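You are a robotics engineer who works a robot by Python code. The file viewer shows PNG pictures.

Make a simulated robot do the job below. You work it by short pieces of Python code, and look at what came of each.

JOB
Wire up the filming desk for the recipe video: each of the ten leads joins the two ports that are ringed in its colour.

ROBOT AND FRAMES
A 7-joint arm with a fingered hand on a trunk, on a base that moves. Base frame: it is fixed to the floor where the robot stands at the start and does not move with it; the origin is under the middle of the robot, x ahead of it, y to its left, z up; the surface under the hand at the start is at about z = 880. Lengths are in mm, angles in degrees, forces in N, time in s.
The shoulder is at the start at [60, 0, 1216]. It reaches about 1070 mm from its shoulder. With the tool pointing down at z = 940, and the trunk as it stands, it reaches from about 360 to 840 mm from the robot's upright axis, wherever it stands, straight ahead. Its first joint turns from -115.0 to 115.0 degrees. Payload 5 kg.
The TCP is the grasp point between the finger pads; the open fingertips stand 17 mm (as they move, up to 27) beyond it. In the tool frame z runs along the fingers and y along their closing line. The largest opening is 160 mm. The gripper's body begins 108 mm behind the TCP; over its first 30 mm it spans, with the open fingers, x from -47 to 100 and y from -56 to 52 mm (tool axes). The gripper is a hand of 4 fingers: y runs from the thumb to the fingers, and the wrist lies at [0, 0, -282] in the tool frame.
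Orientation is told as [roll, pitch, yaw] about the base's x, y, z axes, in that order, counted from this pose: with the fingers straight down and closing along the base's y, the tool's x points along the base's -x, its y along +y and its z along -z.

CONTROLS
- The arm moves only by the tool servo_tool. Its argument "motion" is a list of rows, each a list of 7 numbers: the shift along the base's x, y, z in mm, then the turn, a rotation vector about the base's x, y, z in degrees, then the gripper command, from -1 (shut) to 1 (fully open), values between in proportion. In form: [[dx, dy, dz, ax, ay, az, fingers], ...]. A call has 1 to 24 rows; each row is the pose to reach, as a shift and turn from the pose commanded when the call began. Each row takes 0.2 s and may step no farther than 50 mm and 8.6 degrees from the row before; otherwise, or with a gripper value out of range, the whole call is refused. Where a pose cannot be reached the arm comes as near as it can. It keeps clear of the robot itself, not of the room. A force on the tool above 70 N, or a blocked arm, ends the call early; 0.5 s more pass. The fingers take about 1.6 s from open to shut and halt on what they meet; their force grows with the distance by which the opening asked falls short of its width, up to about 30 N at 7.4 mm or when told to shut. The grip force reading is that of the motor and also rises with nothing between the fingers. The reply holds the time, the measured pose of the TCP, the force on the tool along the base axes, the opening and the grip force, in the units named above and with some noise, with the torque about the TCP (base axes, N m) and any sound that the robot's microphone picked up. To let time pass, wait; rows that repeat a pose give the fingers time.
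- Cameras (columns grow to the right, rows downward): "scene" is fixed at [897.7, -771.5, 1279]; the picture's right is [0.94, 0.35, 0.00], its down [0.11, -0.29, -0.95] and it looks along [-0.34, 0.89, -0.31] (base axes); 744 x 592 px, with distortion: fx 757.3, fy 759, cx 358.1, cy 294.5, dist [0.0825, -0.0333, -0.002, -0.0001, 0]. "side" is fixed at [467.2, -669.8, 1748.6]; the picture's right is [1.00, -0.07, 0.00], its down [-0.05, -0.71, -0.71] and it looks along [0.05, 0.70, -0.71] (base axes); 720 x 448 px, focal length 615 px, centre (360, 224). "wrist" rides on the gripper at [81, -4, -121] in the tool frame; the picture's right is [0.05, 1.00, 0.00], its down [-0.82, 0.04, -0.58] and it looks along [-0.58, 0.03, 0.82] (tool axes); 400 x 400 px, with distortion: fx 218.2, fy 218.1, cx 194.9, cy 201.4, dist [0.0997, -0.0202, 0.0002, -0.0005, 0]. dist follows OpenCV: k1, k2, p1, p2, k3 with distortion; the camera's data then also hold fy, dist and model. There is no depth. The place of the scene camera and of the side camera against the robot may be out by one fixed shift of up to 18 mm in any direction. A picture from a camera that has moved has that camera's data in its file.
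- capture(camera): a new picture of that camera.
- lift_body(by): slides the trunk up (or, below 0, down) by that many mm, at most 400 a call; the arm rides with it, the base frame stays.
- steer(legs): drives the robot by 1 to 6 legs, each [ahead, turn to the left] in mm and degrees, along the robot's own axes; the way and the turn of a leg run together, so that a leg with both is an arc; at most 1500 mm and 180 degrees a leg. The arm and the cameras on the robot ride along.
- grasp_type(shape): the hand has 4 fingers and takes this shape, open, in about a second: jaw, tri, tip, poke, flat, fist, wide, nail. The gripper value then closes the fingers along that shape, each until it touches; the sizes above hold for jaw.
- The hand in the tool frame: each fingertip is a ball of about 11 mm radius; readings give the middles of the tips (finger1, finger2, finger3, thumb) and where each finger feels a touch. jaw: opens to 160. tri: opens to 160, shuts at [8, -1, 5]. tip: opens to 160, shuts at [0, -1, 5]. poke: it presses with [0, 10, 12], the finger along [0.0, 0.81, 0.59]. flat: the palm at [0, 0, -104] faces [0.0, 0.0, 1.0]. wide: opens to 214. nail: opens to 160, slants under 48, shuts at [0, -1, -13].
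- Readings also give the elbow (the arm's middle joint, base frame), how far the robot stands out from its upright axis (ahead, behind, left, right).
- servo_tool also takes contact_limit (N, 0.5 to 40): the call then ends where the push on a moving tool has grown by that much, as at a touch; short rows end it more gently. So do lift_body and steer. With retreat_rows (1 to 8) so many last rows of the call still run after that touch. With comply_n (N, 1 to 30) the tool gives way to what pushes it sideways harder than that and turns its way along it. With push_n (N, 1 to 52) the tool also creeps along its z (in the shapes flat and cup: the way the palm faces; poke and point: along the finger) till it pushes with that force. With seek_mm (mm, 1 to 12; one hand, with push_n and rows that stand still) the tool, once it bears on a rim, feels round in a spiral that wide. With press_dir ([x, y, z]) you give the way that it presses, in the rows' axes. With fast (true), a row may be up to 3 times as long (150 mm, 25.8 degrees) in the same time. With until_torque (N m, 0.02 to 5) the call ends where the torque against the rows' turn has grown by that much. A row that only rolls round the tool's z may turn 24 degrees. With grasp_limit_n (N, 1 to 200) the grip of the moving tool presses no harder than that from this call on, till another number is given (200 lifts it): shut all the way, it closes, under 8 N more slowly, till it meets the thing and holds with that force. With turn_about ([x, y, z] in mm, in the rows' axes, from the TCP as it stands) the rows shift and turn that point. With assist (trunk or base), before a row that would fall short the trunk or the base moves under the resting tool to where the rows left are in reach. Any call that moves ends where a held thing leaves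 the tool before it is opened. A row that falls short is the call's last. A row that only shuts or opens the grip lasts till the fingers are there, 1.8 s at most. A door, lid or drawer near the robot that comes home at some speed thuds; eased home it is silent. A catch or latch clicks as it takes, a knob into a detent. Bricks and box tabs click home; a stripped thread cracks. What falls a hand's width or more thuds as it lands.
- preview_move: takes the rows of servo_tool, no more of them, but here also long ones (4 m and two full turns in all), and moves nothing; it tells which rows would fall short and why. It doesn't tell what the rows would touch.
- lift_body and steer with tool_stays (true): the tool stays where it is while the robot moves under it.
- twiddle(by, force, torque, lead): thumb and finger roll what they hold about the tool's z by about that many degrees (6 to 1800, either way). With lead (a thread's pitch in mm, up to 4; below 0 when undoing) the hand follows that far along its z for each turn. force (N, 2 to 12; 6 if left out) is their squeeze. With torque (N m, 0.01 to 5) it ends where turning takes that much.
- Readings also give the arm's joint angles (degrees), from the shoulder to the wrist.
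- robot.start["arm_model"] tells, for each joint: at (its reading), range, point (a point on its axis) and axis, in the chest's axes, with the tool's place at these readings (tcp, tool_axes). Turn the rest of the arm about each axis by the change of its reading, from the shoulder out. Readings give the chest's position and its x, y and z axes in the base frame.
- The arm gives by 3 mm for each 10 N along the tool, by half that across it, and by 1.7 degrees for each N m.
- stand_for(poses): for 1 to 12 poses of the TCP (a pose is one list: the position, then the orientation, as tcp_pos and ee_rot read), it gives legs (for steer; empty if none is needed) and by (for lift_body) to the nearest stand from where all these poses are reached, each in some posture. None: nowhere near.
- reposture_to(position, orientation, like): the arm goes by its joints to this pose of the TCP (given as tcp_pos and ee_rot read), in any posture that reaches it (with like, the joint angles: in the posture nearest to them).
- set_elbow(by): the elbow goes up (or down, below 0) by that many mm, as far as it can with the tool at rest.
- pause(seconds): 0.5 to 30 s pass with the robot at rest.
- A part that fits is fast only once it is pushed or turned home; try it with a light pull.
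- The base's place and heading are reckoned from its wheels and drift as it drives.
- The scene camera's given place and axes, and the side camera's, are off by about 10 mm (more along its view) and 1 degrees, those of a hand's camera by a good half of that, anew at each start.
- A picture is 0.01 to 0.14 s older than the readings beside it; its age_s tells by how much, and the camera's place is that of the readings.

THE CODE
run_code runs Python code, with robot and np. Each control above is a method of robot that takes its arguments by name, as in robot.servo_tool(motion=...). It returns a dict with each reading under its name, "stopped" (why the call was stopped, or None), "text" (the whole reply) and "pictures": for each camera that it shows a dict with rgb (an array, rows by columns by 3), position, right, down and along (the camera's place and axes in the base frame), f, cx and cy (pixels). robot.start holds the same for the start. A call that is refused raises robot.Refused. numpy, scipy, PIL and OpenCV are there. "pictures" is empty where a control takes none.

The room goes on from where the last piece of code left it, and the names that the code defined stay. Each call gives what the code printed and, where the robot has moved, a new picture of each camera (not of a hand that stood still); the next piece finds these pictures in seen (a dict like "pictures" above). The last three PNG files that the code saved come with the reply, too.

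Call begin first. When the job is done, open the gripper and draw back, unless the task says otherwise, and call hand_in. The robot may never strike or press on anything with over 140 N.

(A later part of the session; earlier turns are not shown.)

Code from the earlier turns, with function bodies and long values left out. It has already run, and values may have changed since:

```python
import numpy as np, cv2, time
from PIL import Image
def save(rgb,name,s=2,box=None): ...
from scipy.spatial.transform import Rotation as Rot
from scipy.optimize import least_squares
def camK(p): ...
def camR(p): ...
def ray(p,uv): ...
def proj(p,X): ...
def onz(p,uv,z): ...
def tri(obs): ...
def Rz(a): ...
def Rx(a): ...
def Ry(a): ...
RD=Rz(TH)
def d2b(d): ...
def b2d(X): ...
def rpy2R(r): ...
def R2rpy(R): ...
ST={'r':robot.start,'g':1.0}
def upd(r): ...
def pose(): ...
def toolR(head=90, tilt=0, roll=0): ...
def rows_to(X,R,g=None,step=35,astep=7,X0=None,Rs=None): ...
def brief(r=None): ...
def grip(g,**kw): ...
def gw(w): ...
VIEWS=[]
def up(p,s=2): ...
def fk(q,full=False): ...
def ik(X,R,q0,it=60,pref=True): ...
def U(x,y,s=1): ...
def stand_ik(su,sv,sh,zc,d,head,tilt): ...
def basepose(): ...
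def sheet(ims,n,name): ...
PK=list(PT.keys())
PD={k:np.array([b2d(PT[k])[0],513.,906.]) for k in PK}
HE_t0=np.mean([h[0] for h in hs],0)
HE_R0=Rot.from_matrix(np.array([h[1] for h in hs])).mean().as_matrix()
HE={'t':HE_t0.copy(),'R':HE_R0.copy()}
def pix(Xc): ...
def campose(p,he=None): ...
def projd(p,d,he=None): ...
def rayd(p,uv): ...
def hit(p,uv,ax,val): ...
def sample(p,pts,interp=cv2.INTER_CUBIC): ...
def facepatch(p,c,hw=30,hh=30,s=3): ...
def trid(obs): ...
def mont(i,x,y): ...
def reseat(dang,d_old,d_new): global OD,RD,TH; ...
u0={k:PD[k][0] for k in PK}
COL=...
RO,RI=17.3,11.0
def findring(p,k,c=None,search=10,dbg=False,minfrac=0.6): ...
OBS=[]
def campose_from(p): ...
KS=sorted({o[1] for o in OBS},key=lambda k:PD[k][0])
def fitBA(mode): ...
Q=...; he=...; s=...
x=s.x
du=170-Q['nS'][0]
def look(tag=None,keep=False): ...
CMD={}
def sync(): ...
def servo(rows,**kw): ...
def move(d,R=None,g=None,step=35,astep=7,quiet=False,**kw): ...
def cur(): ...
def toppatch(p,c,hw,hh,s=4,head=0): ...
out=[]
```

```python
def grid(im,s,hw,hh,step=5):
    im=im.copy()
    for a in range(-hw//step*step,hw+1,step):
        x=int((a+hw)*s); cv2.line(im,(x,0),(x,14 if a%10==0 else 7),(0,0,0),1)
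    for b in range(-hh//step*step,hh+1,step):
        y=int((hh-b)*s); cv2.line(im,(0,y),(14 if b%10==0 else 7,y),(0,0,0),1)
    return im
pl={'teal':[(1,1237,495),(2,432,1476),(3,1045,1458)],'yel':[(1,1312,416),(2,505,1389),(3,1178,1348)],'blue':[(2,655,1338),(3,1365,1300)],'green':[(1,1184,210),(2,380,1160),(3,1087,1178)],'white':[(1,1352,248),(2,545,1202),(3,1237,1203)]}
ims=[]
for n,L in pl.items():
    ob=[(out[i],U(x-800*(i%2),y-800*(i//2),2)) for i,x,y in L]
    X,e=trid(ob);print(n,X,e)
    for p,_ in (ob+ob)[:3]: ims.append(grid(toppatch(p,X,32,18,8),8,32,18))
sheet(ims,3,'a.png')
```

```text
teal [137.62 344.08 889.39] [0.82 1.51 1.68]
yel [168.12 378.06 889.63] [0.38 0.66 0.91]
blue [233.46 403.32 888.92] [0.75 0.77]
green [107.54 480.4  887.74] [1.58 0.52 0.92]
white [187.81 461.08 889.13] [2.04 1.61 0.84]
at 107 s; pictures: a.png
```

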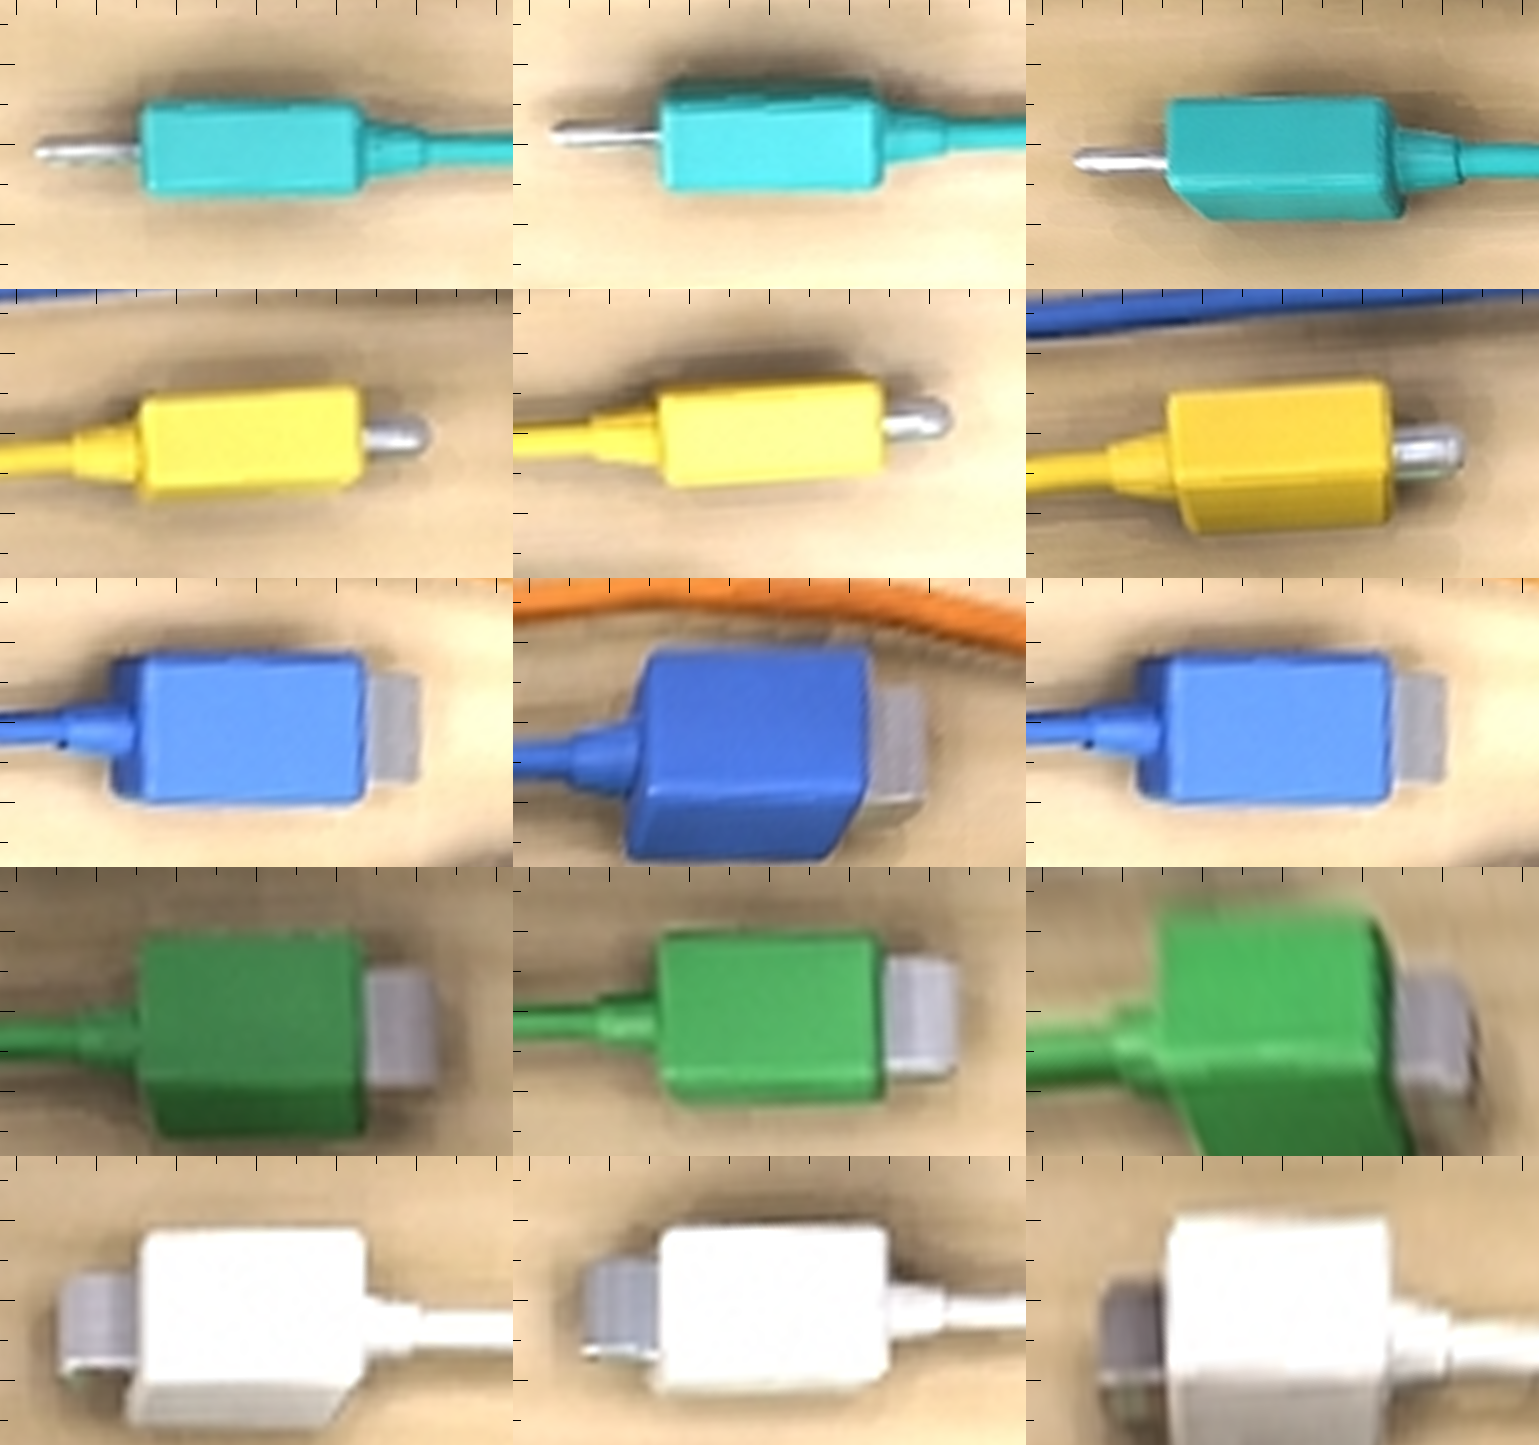

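```python
PROT={'t':[(85,215,220),(70,240,250),(45,170,175),(30,130,130),(120,250,255)],'y':[(255,255,105),(255,220,75),(190,150,30),(250,215,50)],
'b':[(105,165,255),(70,110,215),(35,70,170),(45,100,215)],'g':[(60,130,70),(80,170,95),(20,80,30),(70,190,90),(100,215,120)],'w':[(255,255,252),(200,192,186)],
'v':[(165,100,225),(140,65,195),(205,135,255)],'o':[(255,150,55),(235,125,35),(255,185,80),(190,95,20)],'r':[(225,65,55),(190,35,30),(255,100,90)],'n':[(165,105,65),(130,75,40),(200,135,90)],'p':[(255,160,215),(235,130,180),(255,195,245)],
'desk':[(235,205,155),(255,245,205),(170,145,105),(255,255,215),(140,118,85)],'grey':[(100,100,108),(60,64,62),(150,150,150),(120,110,105)]}
def chroma(a):
    a=np.asarray(a,float)+6; return a/a.sum(-1,keepdims=True)
def soft(rgb,k):
    c=chroma(rgb)
    def dist(L): return np.min([np.linalg.norm(c-chroma(q),axis=-1) for q in L],0)
    dk=dist(PROT[k]); others=[q for n,L in PROT.items() if n!=k and not(k=='w' and n=='grey') and not(k!='w' and n=='w') for q in L]
    if k in 'on': others=[q for n,L in PROT.items() if n not in('o','n','w') for q in L]
    db=dist(others); m=np.clip((db/(db+dk+1e-6)-0.3)/0.4,0,1)
    mx=np.asarray(rgb,float).max(-1)
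    if k=='w': m*=np.clip((np.asarray(rgb,float).min(-1)-135)/40,0,1)
    else: m*=np.clip((mx-35)/25,0,1)
    return m
DIM={k:dict(L=28,W=12,H=10,tl=9,tw=5.5,th=5.5) for k in 'yron'}
DIM.update({k:dict(L=28,W=12,H=10,tl=14,tw=3.5,th=3.5) for k in 'pt'})
DIM.update({k:dict(L=28,W=19,H=10,tl=9,tw=14,th=4.5) for k in 'bgv'});DIM['w']=dict(L=28,W=19,H=10,tl=10,tw=12,th=4.5)
def boxpts(x0,x1,w,h): return np.array([[x,y,z] for x in(x0,x1) for y in(-w/2,w/2) for z in(-h/2,h/2)],float)
def rbox(L,W,H,r=1.3):
    c=boxpts(-L/2+r,L/2-r,W-2*r,H-2*r);s=np.sign(c)
    return np.vstack([c+s*r*np.array(e)/np.linalg.norm(e) for e in[(1,0,0),(0,1,0),(0,0,1),(1,1,0),(1,0,1),(0,1,1),(1,1,1)]])
def cyl(x0,x1,r0,r1):
    a=np.linspace(0,2*np.pi,12,endpoint=False);return np.vstack([np.c_[x0+0*a,r0*np.cos(a),r0*np.sin(a)],np.c_[x1+0*a,r1*np.cos(a),r1*np.sin(a)]])
def plugR(q): return Rz(q[3])@Ry(-q[4])@Rx(q[5])     # q=(u,v,z,head,pitch up,roll)
def sdist(poly,xx,yy):
    h=cv2.convexHull(poly.astype(np.float32),returnPoints=False)[:,0];P_=poly[h];Q_=np.roll(P_,-1,0)
    n=np.c_[Q_[:,1]-P_[:,1],P_[:,0]-Q_[:,0]];ln=np.linalg.norm(n,axis=1);ok=ln>1e-6;n=n[ok]/ln[ok,None];P_=P_[ok]
    if ((P_.mean(0)-P_)*n).sum(1).mean()>0:n=-n
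    return (xx[...,None]*n[:,0]+yy[...,None]*n[:,1]-(P_*n).sum(1)).max(-1)
def parts(k,dim=None):
    d=dim or DIM[k]; return rbox(d['L'],d['W'],d['H']),cyl(-d['L']/2,-d['L']/2-8,3.6,2.8),boxpts(d['L']/2,d['L']/2+d['tl'],d['tw'],d['th']),cyl(-d['L']/2-8,-d['L']/2-30,3.2,9)
def fitplug(views,k,q0,free=(0,1,3),prior=None,dimfree=False,ign=None):
    q0=np.array(q0,float);free=list(free)
    for rep in range(2):
        W_=[]
        for p in views:
            PP=[projd(p,a@plugR(q0).T+q0[:3]) for a in parts(k)]
            allp=np.vstack(PP[:2]);x0,y0=np.maximum(np.floor(allp.min(0))-7,0).astype(int);x1,y1=np.minimum(np.ceil(allp.max(0))+8,400).astype(int)
            yy,xx=np.mgrid[y0:y1,x0:x1].astype(float);m=soft(p['rgb'][y0:y1,x0:x1],k)
            sh=sdist(PP[0],xx,yy);sr=sdist(PP[1],xx,yy)
            w=(np.minimum(sh,sr)<(6 if rep==0 else 3))&(np.minimum(sh,sr)>(-9 if rep==0 else -3))&((sdist(PP[3],xx,yy)>0)|(sh<1))
            if k=='w': w&=(sdist(PP[2],xx,yy)>1)|(sh<0)
            if ign is not None: w&=~ign(p,xx,yy,p['rgb'][y0:y1,x0:x1])
            W_.append((p,xx[w],yy[w],m[w]))
        def f(x):
            q=q0.copy();q[free]=x[:len(free)];d=dict(DIM[k])
            if dimfree: d['L'],d['W'],d['H']=x[-3:];
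            if dimfree and 2 not in free: q[2]=ZD+d['H']/2
            A=parts(k,d)[:2];R=plugR(q);res=[]
            for p,xx,yy,m in W_:
                sd=np.minimum(*[sdist(projd(p,a@R.T+q[:3]),xx,yy) for a in A])
                res.append(1/(1+np.exp(np.clip(sd/(0.9 if rep==0 else 0.4),-30,30)))-m)
            if prior is not None: res.append(prior(q))
            return np.concatenate(res)
        x0_=np.r_[q0[free],[DIM[k][n] for n in 'LWH']] if dimfree else q0[free]
        s=least_squares(f,x0_,diff_step=None,x_scale=1.0,loss='soft_l1',f_scale=0.3,max_nfev=40)
        q0[free]=s.x[:len(free)]
    return q0,float(np.sqrt(np.mean(s.fun**2))),(s.x[-3:] if dimfree else None)
ZD=880.
def overlay(p,k,q,hw=45,s=5):
    c=projd(p,np.array(q[:3])[None])[0];M=np.array([[-s,0,s*(c[0]+hw)],[0,-s,s*(c[1]+hw)]],float)
    im=cv2.warpAffine(np.ascontiguousarray(p['rgb']),M,(2*hw*s,2*hw*s),flags=cv2.INTER_CUBIC)
    for a in parts(k)[:3]:
        uv=projd(p,a@plugR(q).T+q[:3])@M[:,:2].T+M[:,2]
        cv2.polylines(im,[cv2.convexHull((uv*16).astype(np.int32))],True,(255,0,0) if k in 'tbgw' else (0,0,255),1,cv2.LINE_AA,4)
    return im
ims=[]
for k,q,vs in [('t',[137.6,344,885,180,0,0],(1,2,3)),('y',[168,378,885,3,0,0],(1,2,3)),('b',[233.5,403,885,0,0,0],(2,3)),('g',[107.5,480,885,0,0,0],(1,2,3)),('w',[188,461,885,180,0,0],(1,2,3))]:
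    t0=time.time();q1,e,dm=fitplug([out[i] for i in vs],k,q,free=(0,1,2,3),dimfree=True);print(k,q1,round(e,3),dm,round(time.time()-t0,1))
    for i in vs[-2:]:
        q2,e,_=fitplug([out[i]],k,q);print('   ',q2,round(e,3));ims.append(overlay(out[i],k,q2,40,4))
sheet(ims,5,'a.png')
```

```text
t [137.31 343.78 885.36 180.07   0.     0.  ] 0.165 [27.31 11.22 11.95] 1.1
    [138.11 343.74 885.   181.04   0.     0.  ] 0.219
    [137.01 344.02 885.   179.64   0.     0.  ] 0.154
y [167.71 378.17 884.56   3.51   0.     0.  ] 0.183 [27.64 10.72 12.41] 0.5
    [167.41 378.36 885.     3.23   0.     0.  ] 0.341
    [167.68 377.97 885.     3.2    0.     0.  ] 0.103
b [232.16 402.58 884.74   0.18   0.     0.  ] 0.168 [27.47 18.28 11.09] 0.8
    [232.95 402.62 885.    -0.     0.     0.  ] 0.153
    [231.77 402.37 885.     0.67   0.     0.  ] 0.147
g [106.87 480.32 884.08   0.49   0.     0.  ] 0.185 [26.88 17.88 11.17] 0.7
    [107.47 480.42 885.     0.45   0.     0.  ] 0.141
    [106.4  479.53 885.     1.39   0.     0.  ] 0.2
w [187.44 460.48 886.68 178.67   0.     0.  ] 0.25 [27.75 18.85  7.38] 1.1
    [188.73 461.17 885.   179.89   0.     0.  ] 0.144
    [187.27 464.87 885.   169.73   0.     0.  ] 0.366
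at 107 s; pictures: a.png
```

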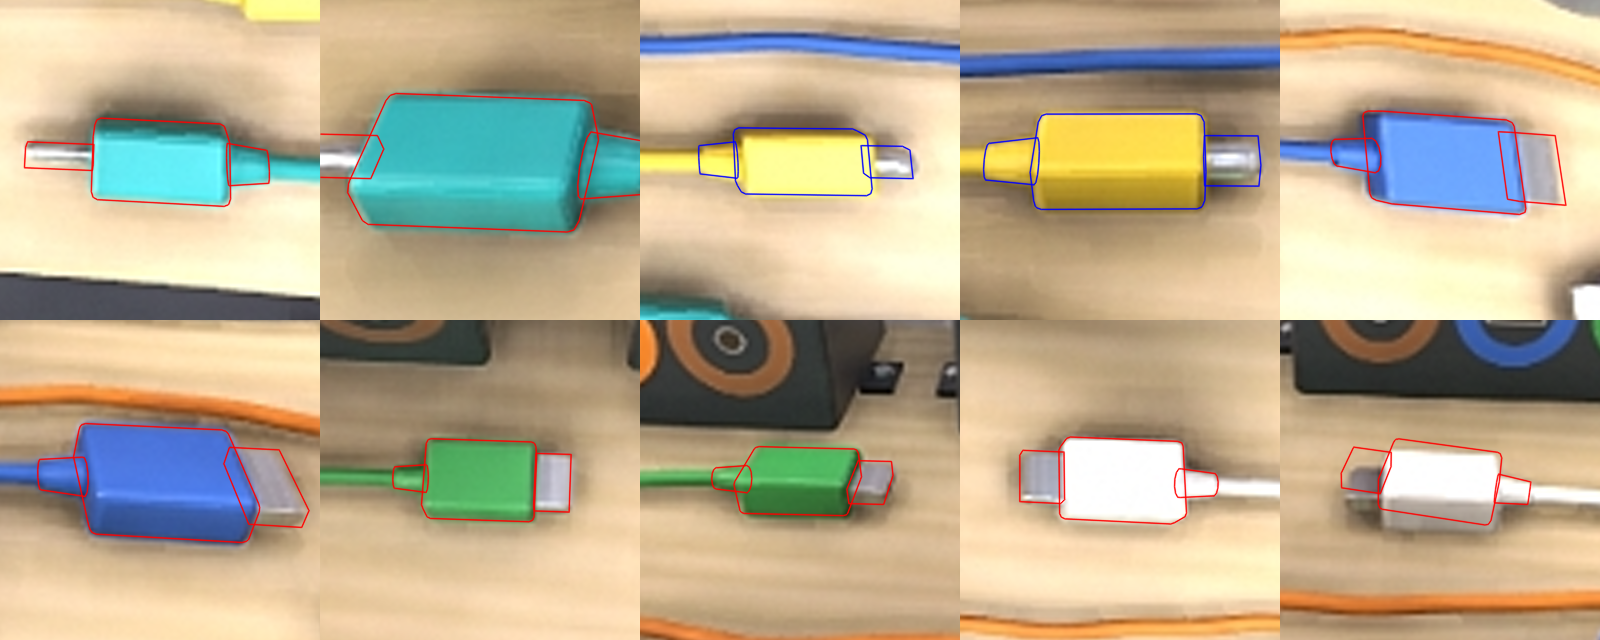

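```python
for k in 'yronpt': DIM[k].update(L=27.6,W=11.4,H=11.8)
for k in 'bgvw': DIM[k].update(L=27.6,W=18.4,H=11.3)
PROT['w']=[(255,255,252),(200,192,186),(180,172,162)]
def Fd(r=None): return np.array((r or ST['r'])['wrist_force'])@RD
def tipsd(r=None):
    r=r or ST['r']; return b2d(np.array(r['tcp_pos'])+np.array(r['fingertips'])@rpy2R(r['ee_rot']).T)
move([20,372,960],toolR(90,0),g=gw(22))
for t in (0,30):
    move([20,350,905],toolR(90,t)); upd(robot.pause(seconds=0.5)); brief()
    r=move([20,350,888],step=1,contact_limit=2,quiet=True); brief(); print(r['text']); print(tipsd())
    r=upd(robot.pause(seconds=1)); brief(); print(tipsd())
    sc=robot.capture(camera='scene')['pictures']['scene']['rgb'];save(sc,f't{t}.png',4,(120,200,300,350))
    move([20,350,930]); 
```

```text
t 109.5 uvz [ 20.78 350.11 906.4 ] roll,tilt,head [-0.1  -0.2  89.97] F [ 0.2  -0.22  0.1 ] w 23.1 ff 0.0 J [ 78.  14.   7. 120. -17.  54. -82.] stop None
t 111.8 uvz [ 21.02 349.39 899.  ] roll,tilt,head [-0.2  -0.2  89.97] F [ 0.03 -0.64  0.4 ] w 22.1 ff 0.0 J [ 77.  15.   7. 120. -17.  53. -81.] stop stopped in row 9: the force on the tool changed by as much as was asked; the commanded pose now lies on the row's line, as far along as the tool got
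clock: 111.8
tcp_pos: [260.1, 198.8, 899.0]
ee_rot: [-0.2, 0.2, 48.4]
wrist_force: [-0.4, -0.5, 0.4]
moment: [-0.01, 0.03, 0.05]
grip_width: 22.1
finger_force: 0.0
shape: tip
fingertips: [[29.9, 116.0, -7.1], [-0.1, 20.6, 5.8], [-30.6, 124.6, -14.8], [0.0, -23.6, 3.9]]
joint angles: [77.4, 15.0, 6.8, 119.9, -16.6, 52.9, -81.1]
elbow: [159.2, -88.3, 1430.1]
joints allow a turn about the tool's z of: [360.0, -100.0]
trunk travel left (down, up): [-676.0, 314.0]
robot x, y, heading: [147.9, -251.4, 140.3]
stands out: [340.0, 302.0, 345.0, 483.0]
chest position: [146.2, -251.9, 1064.7]
chest axes: [[-0.7693, 0.6389, 0.0], [-0.6389, -0.7693, 0.0001], [0.0, 0.0001, 1.0]]
stops so far: 1
stopped in row 9: the force on the tool changed by as much as was asked; the commanded pose now lies on the row's line, as far along as the tool got
[[ -95.02  319.58  905.8 ]
 [   0.44  349.48  893.13]
 [-103.61  380.11  913.26]
 [  44.64  349.36  895.18]]
t 112.8 uvz [ 21.02 349.39 899.1 ] roll,tilt,head [-0.2  -0.2  89.97] F [-0.1   0.71  0.1 ] w 21.1 ff 0.1 J [ 77.  15.   7. 120. -17.  53. -81.] stop None
[[-102.34  319.61  911.57]
 [   0.44  349.48  893.23]
 [-103.61  380.11  913.36]
 [  44.94  349.06  894.48]]
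t 115.5 uvz [ 18.81 350.23 905.9 ] roll,tilt,head [ 0.2  30.2  89.97] F [ 0.42 -0.03 -0.7 ] w 22.9 ff 0.1 J [ 62.   3.  -0. 142. -67.  18.  -7.] stop None
t 117.6 uvz [ 20.03 350.51 900.1 ] roll,tilt,head [ 0.   30.2  90.17] F [ 0.31 -0.8   2.8 ] w 21.1 ff 0.0 J [ 62.   4.  -1. 142. -70.  18.  -4.] stop stopped in row 8: the force on the tool changed by as much as was asked; the commanded pose now lies on the row's line, as far along as the tool got
clock: 117.6
tcp_pos: [260.1, 200.3, 900.1]
ee_rot: [0.0, -30.2, 48.6]
wrist_force: [-0.3, -0.8, 2.8]
moment: [-0.05, -0.04, -0.01]
grip_width: 21.1
finger_force: 0.0
shape: tip
fingertips: [[29.5, 121.8, -12.6], [-0.1, 20.6, 5.8], [-30.6, 124.6, -14.8], [-0.1, -23.9, 3.7]]
touch: [-, -, -, [7.7, -26.9, 19.0]]
joint angles: [61.9, 4.0, -0.6, 142.5, -70.4, 18.0, -3.6]
elbow: [114.5, -150.5, 1449.4]
joints allow a turn about the tool's z of: [170.0, -170.0]
trunk travel left (down, up): [-676.0, 314.0]
robot x, y, heading: [147.9, -251.4, 140.3]
stands out: [341.0, 302.0, 345.0, 461.0]
chest position: [146.1, -252.1, 1064.8]
chest axes: [[-0.7693, 0.6389, 0.0], [-0.6389, -0.7693, -0.0001], [0.0, -0.0001, 1.0]]
stops so far: 1
stopped in row 8: the force on the tool changed by as much as was asked; the commanded pose now lies on the row's line, as far along as the tool got
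[[-101.68  318.33  896.15]
 [  -0.58  353.46  895.14]
 [-104.63  369.15  928.28]
 [  43.92  352.53  896.95]]
t 118.6 uvz [ 20.03 350.51 900.2 ] roll,tilt,head [ 0.   30.2  90.17] F [-0.49  0.1   2.6 ] w 20.9 ff 0.0 J [ 62.   4.  -1. 142. -70.  18.  -4.] stop None
[[-101.68  318.33  896.25]
 [  -0.58  353.46  895.24]
 [-104.63  369.15  928.38]
 [  43.92  352.53  897.05]]
at 119 s; pictures: scene, wrist, side, t0.png, t30.png
```

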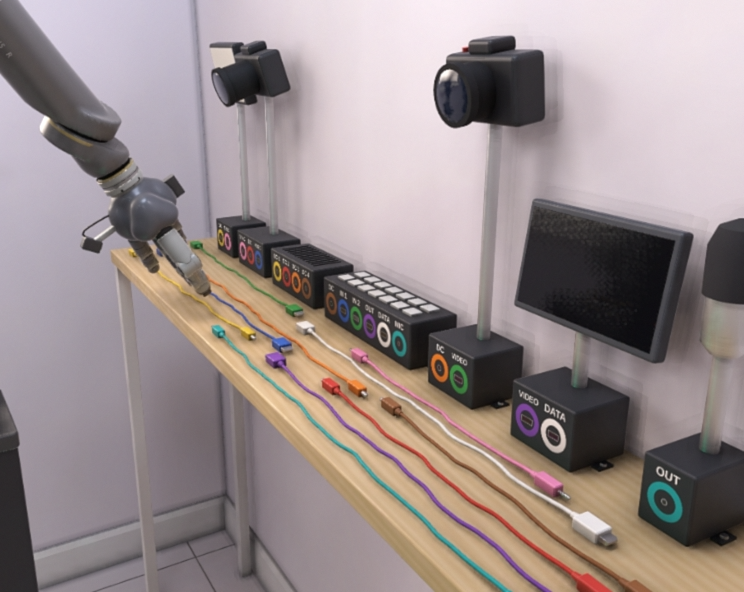

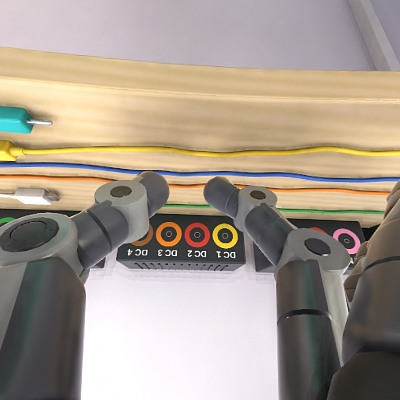

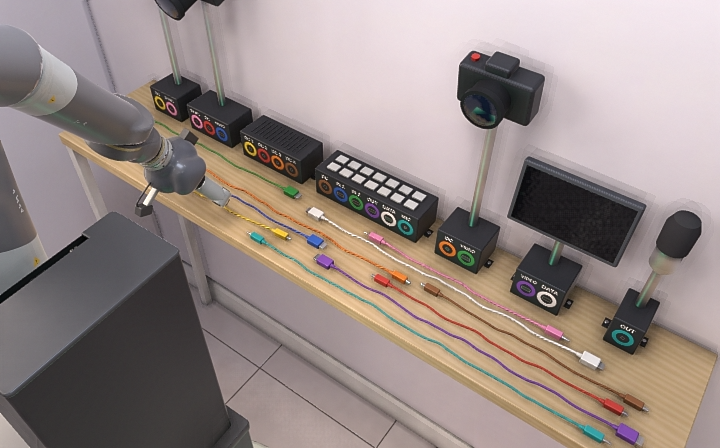

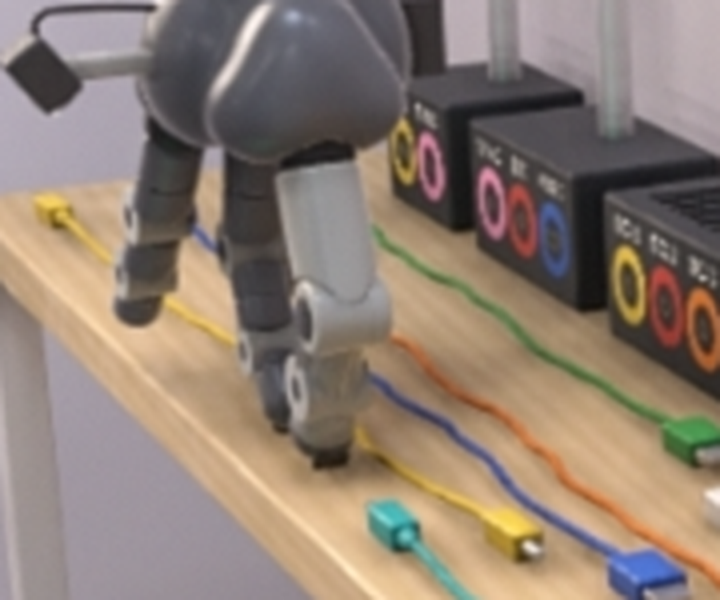

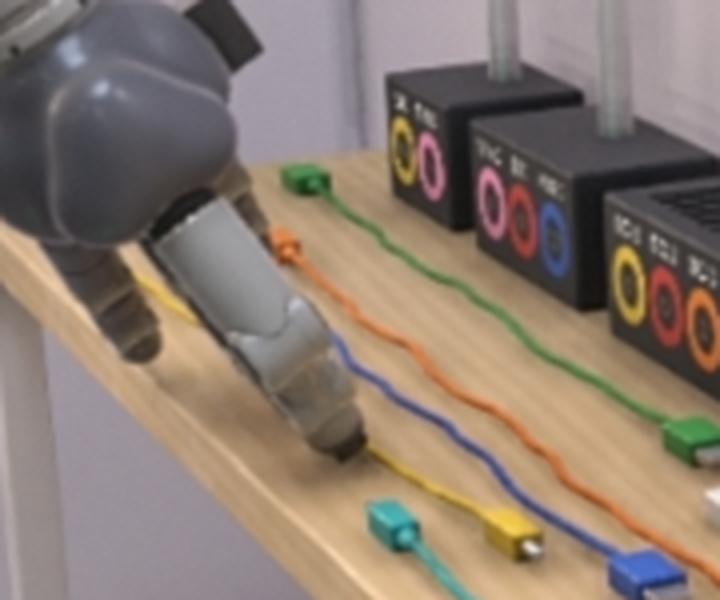

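```python
ZD=879.8
move([100,370,1000],toolR(90,0),g=gw(40))
for h in (0,-90): move([130,350,1000],toolR(h,0)); brief()
print(robot.preview_move(motion=[[float(v) for v in w] for w in rows_to(d2b([130,344,950]),toolR(180,28),ST['g'],35,7,CMD['X'],CMD['R'])])['text'])
move([130,344,950],toolR(180,28),g=gw(50)); brief()
p=look(); q,e,_=fitplug([p],'t',[137.3,343.8,885.7,180,0,0]); print(q,e)
Image.fromarray(overlay(p,'t',q,60,5)).save('a.png')
```

```text
t 124.0 uvz [129.29 349.84 999.5 ] roll,tilt,head [ 0.2  -0.   -0.03] F [ 0.06 -0.22 -0.2 ] w 38.6 ff 0.0 J [ 67.   3. -20. 118. -18.  69. -14.] stop None
t 127.0 uvz [129.37 350.04 998.6 ] roll,tilt,head [  0.     0.1  -90.43] F [ 0.18  0.7  -0.1 ] w 38.6 ff 0.0 J [ 62.   4. -25. 118. -17.  69.  76.] stop None
every row is in reach
fingertips at the last pose, as now bent (base frame): [[281.0, 10.0, 947.0], [315.0, 101.0, 944.0], [240.0, 42.0, 977.0], [358.0, 149.0, 945.0]]
t 130.2 uvz [129.74 344.35 948.2 ] roll,tilt,head [ -0.    28.   179.97] F [-0.47 -0.82 -0.6 ] w 48.1 ff 0.1 J [ 74.  12. -33. 123.  19.  72. 122.] stop None
[138.3  344.67 885.7  178.97   0.     0.  ] 0.18854483540900072
at 130 s; pictures: scene, wrist, side, a.png
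```

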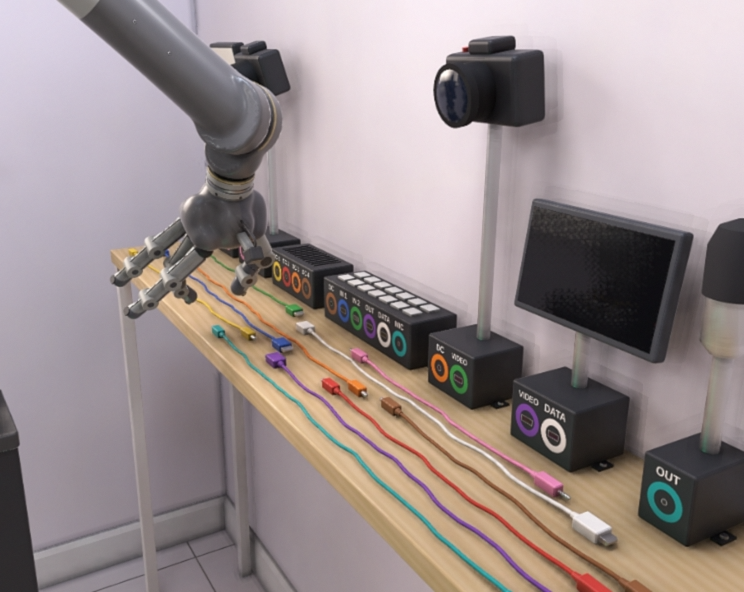

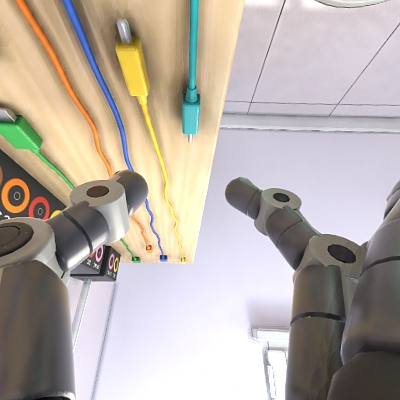

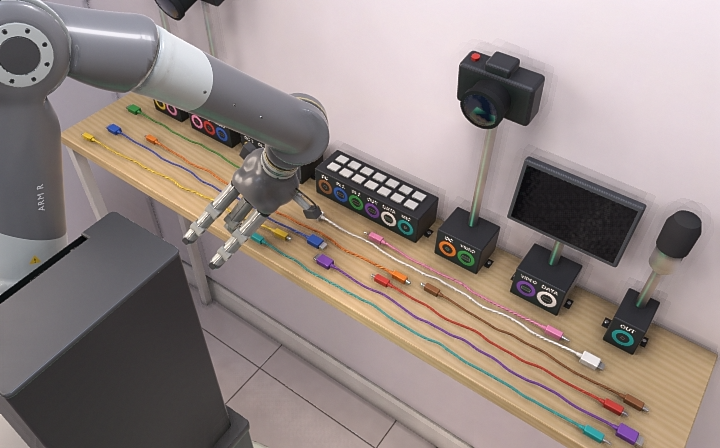

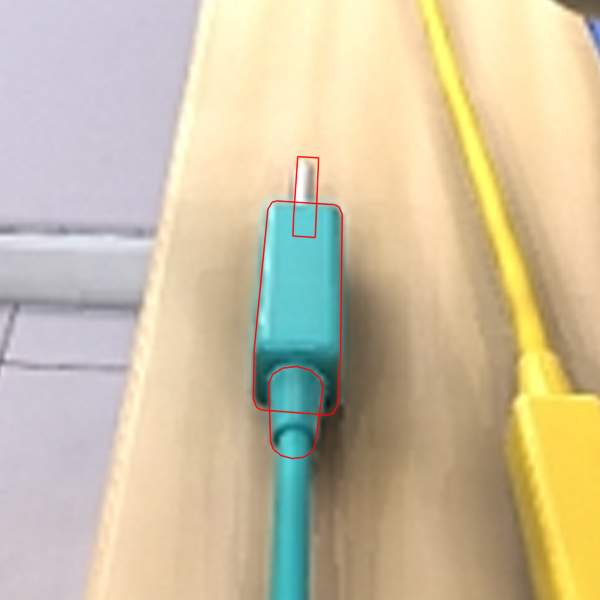

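```python
PIN=np.array([0,-0.3,4.8])
def tcp_for(pt,R): return np.asarray(pt,float)-RD.T@R@PIN
def touchs(r=None):
    r=r or ST['r']; return r.get('touch')
def grip(g,**kw): return servo([[0,0,0,0,0,0,g]],**kw)
R=toolR(179.5,28)
gp=q[:3]+plugR(q)@[-4,0,0]
T=tcp_for(gp,R)
move([T[0],T[1],915],R,g=gw(21)); move([T[0],T[1],905]); brief()
p1=look()
r=move([T[0],T[1],893],step=1,contact_limit=3,quiet=True); brief(); print(touchs(),tipsd())
p2=look()
r=grip(-1,grasp_limit_n=20); brief(); print(touchs(),r['fingertips'])
p3=look()
move(cur()+[0,0,25],step=5); brief(); print(touchs(),ST['r']['fingertips'])
p4=look()
def zoomw(p,c=(195,190),hw=60,s=4):
    M=np.array([[-s,0,s*(c[0]+hw)],[0,-s,s*(c[1]+hw)]],float)
    return cv2.warpAffine(np.ascontiguousarray(p['rgb']),M,(2*hw*s,2*hw*s),flags=cv2.INTER_CUBIC)
sheet([zoomw(p,(190,175),50) for p in(p1,p2,p3,p4)],4,'a.png')
```

```text
t 131.7 uvz [144.2  344.48 906.5 ] roll,tilt,head [  0.    27.9  179.57] F [ 0.11  0.63 -0.3 ] w 20.9 ff 0.1 J [ 76.  18. -33. 125.  25.  68. 115.] stop None
t 133.3 uvz [143.58 344.87 900.3 ] roll,tilt,head [ -0.1   27.9  179.57] F [ 0.07 -0.07  1.2 ] w 20.9 ff 0.0 J [ 78.  18. -31. 125.  26.  67. 115.] stop stopped in row 6: the force on the tool changed by as much as was asked; the commanded pose now lies on the row's line, as far along as the tool got
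[None, None, None, [8.2, -26.4, 17.1]] [[174.79 222.61 897.08]
 [141.16 323.5  894.1 ]
 [123.28 220.69 927.62]
 [141.51 368.19 897.12]]
t 134.8 uvz [144.24 343.98 900.8 ] roll,tilt,head [ -0.1   27.9  179.57] F [-0.17  0.65  2.8 ] w 5.4 ff 18.2 J [ 78.  18. -31. 125.  26.  67. 115.] stop None
[None, [2.3, 5.5, 9.4], None, [1.8, -7.0, 7.8]] [[30.2, 110.9, -3.9], [0.2, 12.5, 5.9], [-30.2, 111.9, -3.3], [0.0, -15.1, 3.8]]
STOP stopped in row 4: the held thing left the tool; the commanded pose is now the measured one
t 136.1 uvz [145.86 346.22 911.4 ] roll,tilt,head [  0.    27.9  179.57] F [0.78 0.02 0.5 ] w 0.0 ff 17.3 J [ 77.  17. -31. 124.  24.  68. 117.] stop stopped in row 4: the held thing left the tool; the commanded pose is now the measured one
None [[30.1, 118.8, -9.3], [0.2, 7.3, 6.0], [-30.4, 119.6, -11.4], [0.0, -10.7, 3.9]]
at 136 s; pictures: scene, wrist, side, a.png
```

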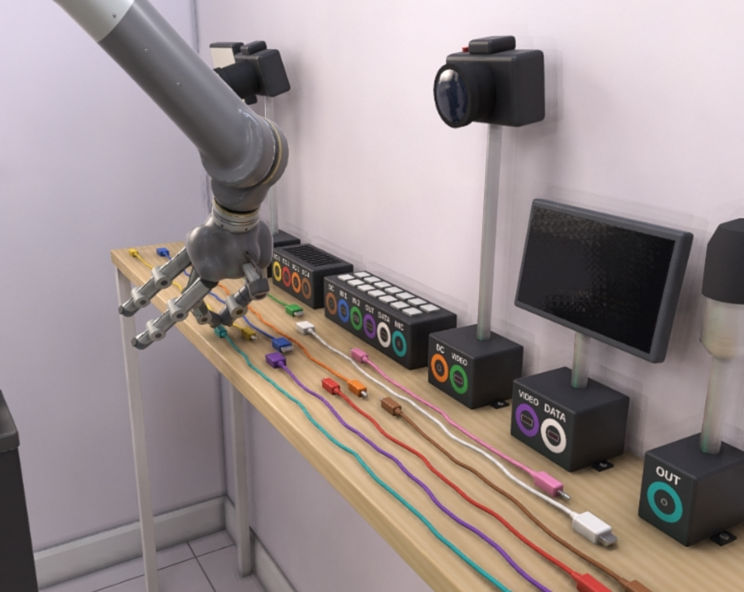

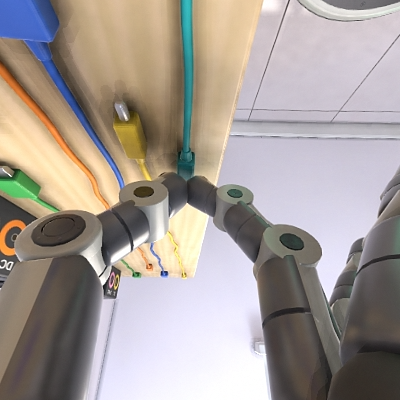

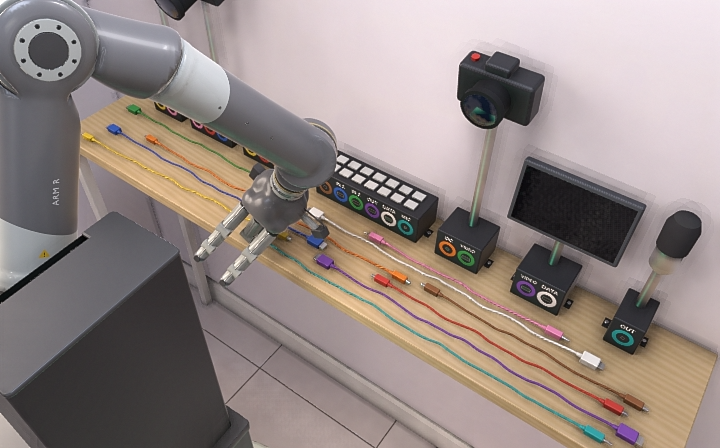

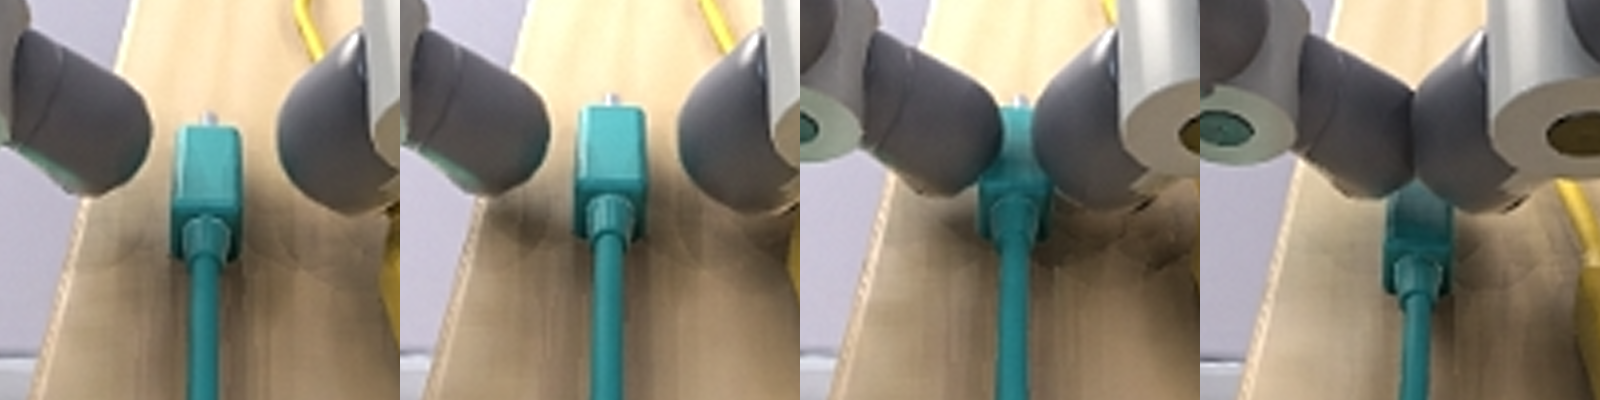

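```python
move(cur()+[0,0,25],g=gw(45)); 
R=toolR(179.5,0,0)
move([145,345,935],R); brief()
p=look(); q,e,_=fitplug([p],'t',q); print(q,e)
R=toolR(q[3],0,0)
gp=q[:3]+plugR(q)@[-2,0,0]; T=tcp_for(gp,R)
move([T[0],T[1],915],R,g=gw(18)); move([T[0],T[1],904]); brief()
r=move([T[0],T[1],890],step=1,contact_limit=5,quiet=True); brief(); print(touchs(),tipsd())
p2=look()
r=grip(-1,grasp_limit_n=6); brief(); print(touchs(),r['fingertips'],tipsd())
p3=look()
move(cur()+[0,0,25],step=5); brief(); print(touchs(),ST['r']['fingertips'])
p4=look()
r=upd(robot.pause(seconds=3));brief(); print(touchs(),ST['r']['fingertips'])
p5=look()
sheet([zoomw(p,(190,175),50) for p in(p2,p3,p4,p5)],4,'a.png')
```

```text
t 138.2 uvz [143.86 343.65 935.5 ] roll,tilt,head [ -0.1   -0.2  179.57] F [-0.07  0.07 -0.2 ] w 44.0 ff 0.0 J [ 55.   9. -34. 124.  -9.  57. 164.] stop None
[138.37 347.81 885.7  178.71   0.     0.  ] 0.14897898597152362
t 139.6 uvz [141.52 347.05 905.5 ] roll,tilt,head [  0.    -0.4  178.67] F [ 0.06 -0.22  0.  ] w 17.3 ff 0.0 J [ 56.  13. -34. 125.  -4.  52. 164.] stop None
t 141.8 uvz [140.1  346.99 899.1 ] roll,tilt,head [ -0.1   -0.4  178.67] F [-0.66 -0.31  1.2 ] w 17.4 ff 0.0 J [ 56.  14. -34. 125.  -3.  52. 164.] stop stopped in row 8: the force on the tool changed by as much as was asked; the commanded pose now lies on the row's line, as far along as the tool got
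[None, None, None, [-2.4, -26.2, 16.4]] [[167.38 221.6  914.09]
 [140.18 327.39 893.37]
 [107.76 228.59 909.09]
 [141.23 368.88 895.34]]
t 143.1 uvz [139.64 347.66 898.9 ] roll,tilt,head [  0.    -0.4  178.67] F [-0.42  0.03  0.7 ] w 7.1 ff 6.3 J [ 56.  14. -34. 125.  -3.  52. 164.] stop None
[None, [0.4, 5.7, 5.8], None, [-0.5, -7.9, 8.2]] [[29.4, 113.0, -5.5], [-0.2, 13.1, 5.9], [-30.3, 107.6, -0.8], [0.3, -16.0, 4.0]] [[166.36 234.   904.61]
 [139.18 334.56 893.  ]
 [106.84 240.79 899.49]
 [140.34 363.64 894.9 ]]
t 144.5 uvz [140.83 346.17 923.4 ] roll,tilt,head [  0.    -0.4  178.67] F [-0.37 -0.33 -0.2 ] w 6.7 ff 5.9 J [ 55.  11. -35. 124.  -7.  56. 164.] stop None
[None, [-0.1, 5.8, 6.4], None, [0.1, -5.9, 7.4]] [[29.9, 95.7, 3.9], [-0.2, 13.1, 5.9], [-29.7, 101.7, 2.8], [0.3, -16.0, 4.0]]
t 147.5 uvz [140.69 346.18 923.3 ] roll,tilt,head [  0.    -0.4  178.67] F [ 0.33 -0.37 -0.2 ] w 6.7 ff 6.0 J [ 55.  11. -35. 124.  -7.  56. 164.] stop None
[None, [0.2, 6.4, 6.4], None, [0.4, -5.4, 7.2]] [[29.9, 95.7, 3.9], [-0.2, 13.1, 5.9], [-29.7, 101.7, 2.8], [0.3, -16.0, 4.0]]
at 147 s; pictures: scene, wrist, side, a.png
```

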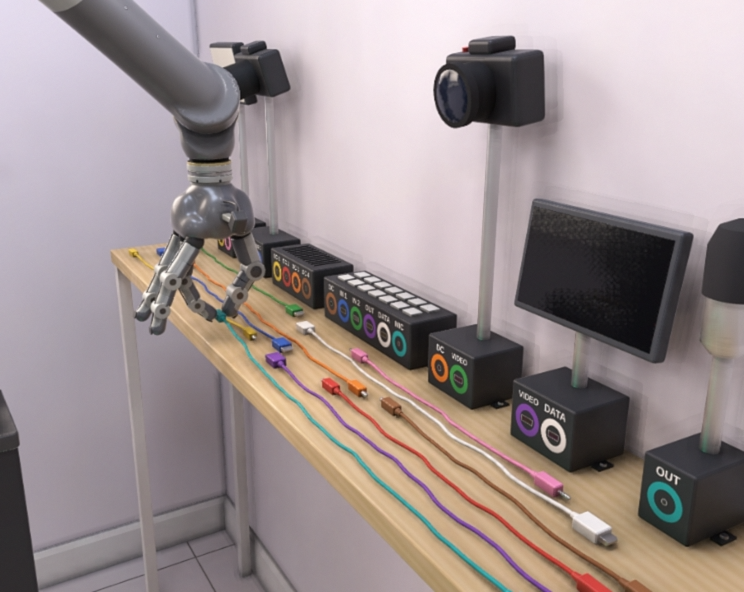

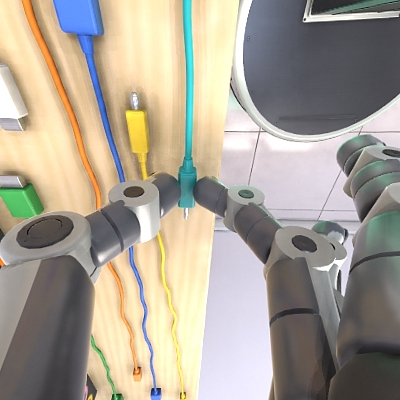

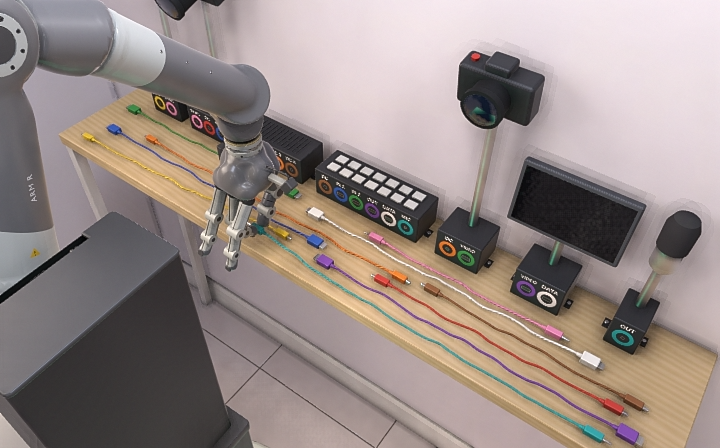

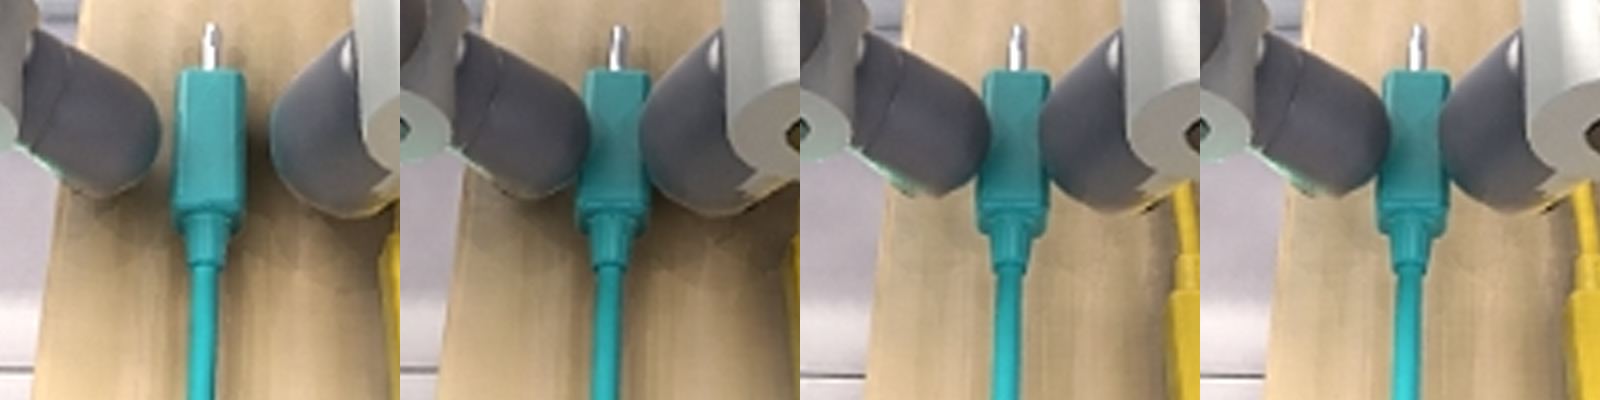

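```python
move(cur()+[0,0,-15],step=5)
ims=[]
for lim in (10,15,22):
    r=grip(-1,grasp_limit_n=lim); r=upd(robot.pause(seconds=2)); brief(); print(touchs(),r['fingertips']); ims.append(look())
    if r['grip_width']<3: break
r=grip(-1,grasp_limit_n=8);brief(); print(touchs(),r['fingertips']); ims.append(look())
sheet([zoomw(p,(190,175),50) for p in ims],4,'a.png')
```

```text
t 151.1 uvz [140.57 346.61 909.1 ] roll,tilt,head [  0.    -0.4  178.67] F [-0.26 -0.76  0.1 ] w 6.9 ff 10.3 J [ 55.  12. -34. 125.  -5.  53. 164.] stop None
[None, [0.0, 5.6, 7.2], None, [0.3, -5.7, 7.0]] [[29.9, 95.7, 3.9], [0.5, 12.9, 5.5], [-30.4, 102.7, 0.6], [0.3, -16.0, 4.0]]
t 153.4 uvz [140.57 346.61 909.1 ] roll,tilt,head [  0.    -0.4  178.67] F [-0.43 -0.12  0.3 ] w 7.2 ff 15.1 J [ 55.  12. -34. 125.  -5.  53. 164.] stop None
[None, [-0.4, 4.6, 6.5], None, [-0.1, -7.3, 7.4]] [[29.9, 95.7, 3.9], [0.5, 12.9, 5.5], [-30.4, 102.7, 0.6], [0.3, -16.0, 4.0]]
t 155.9 uvz [140.57 346.61 909.1 ] roll,tilt,head [  0.    -0.4  178.67] F [ 0.5   0.04 -0.2 ] w 7.1 ff 22.0 J [ 55.  12. -34. 125.  -5.  53. 164.] stop None
[None, [0.1, 6.1, 7.3], None, [-0.5, -6.1, 7.5]] [[29.9, 95.7, 3.9], [0.5, 12.9, 5.5], [-30.4, 102.7, 0.6], [-0.3, -15.0, 3.9]]
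t 156.6 uvz [140.57 346.61 909.1 ] roll,tilt,head [  0.    -0.4  178.67] F [-0.71 -0.1   0.2 ] w 6.5 ff 9.9 J [ 55.  12. -34. 125.  -5.  53. 164.] stop None
[None, [0.5, 6.1, 7.3], None, [0.5, -6.5, 6.2]] [[30.2, 94.8, 5.4], [0.5, 12.9, 5.5], [-30.4, 102.7, 0.6], [0.1, -16.0, 4.4]]
at 157 s; pictures: scene, wrist, side, a.png
```

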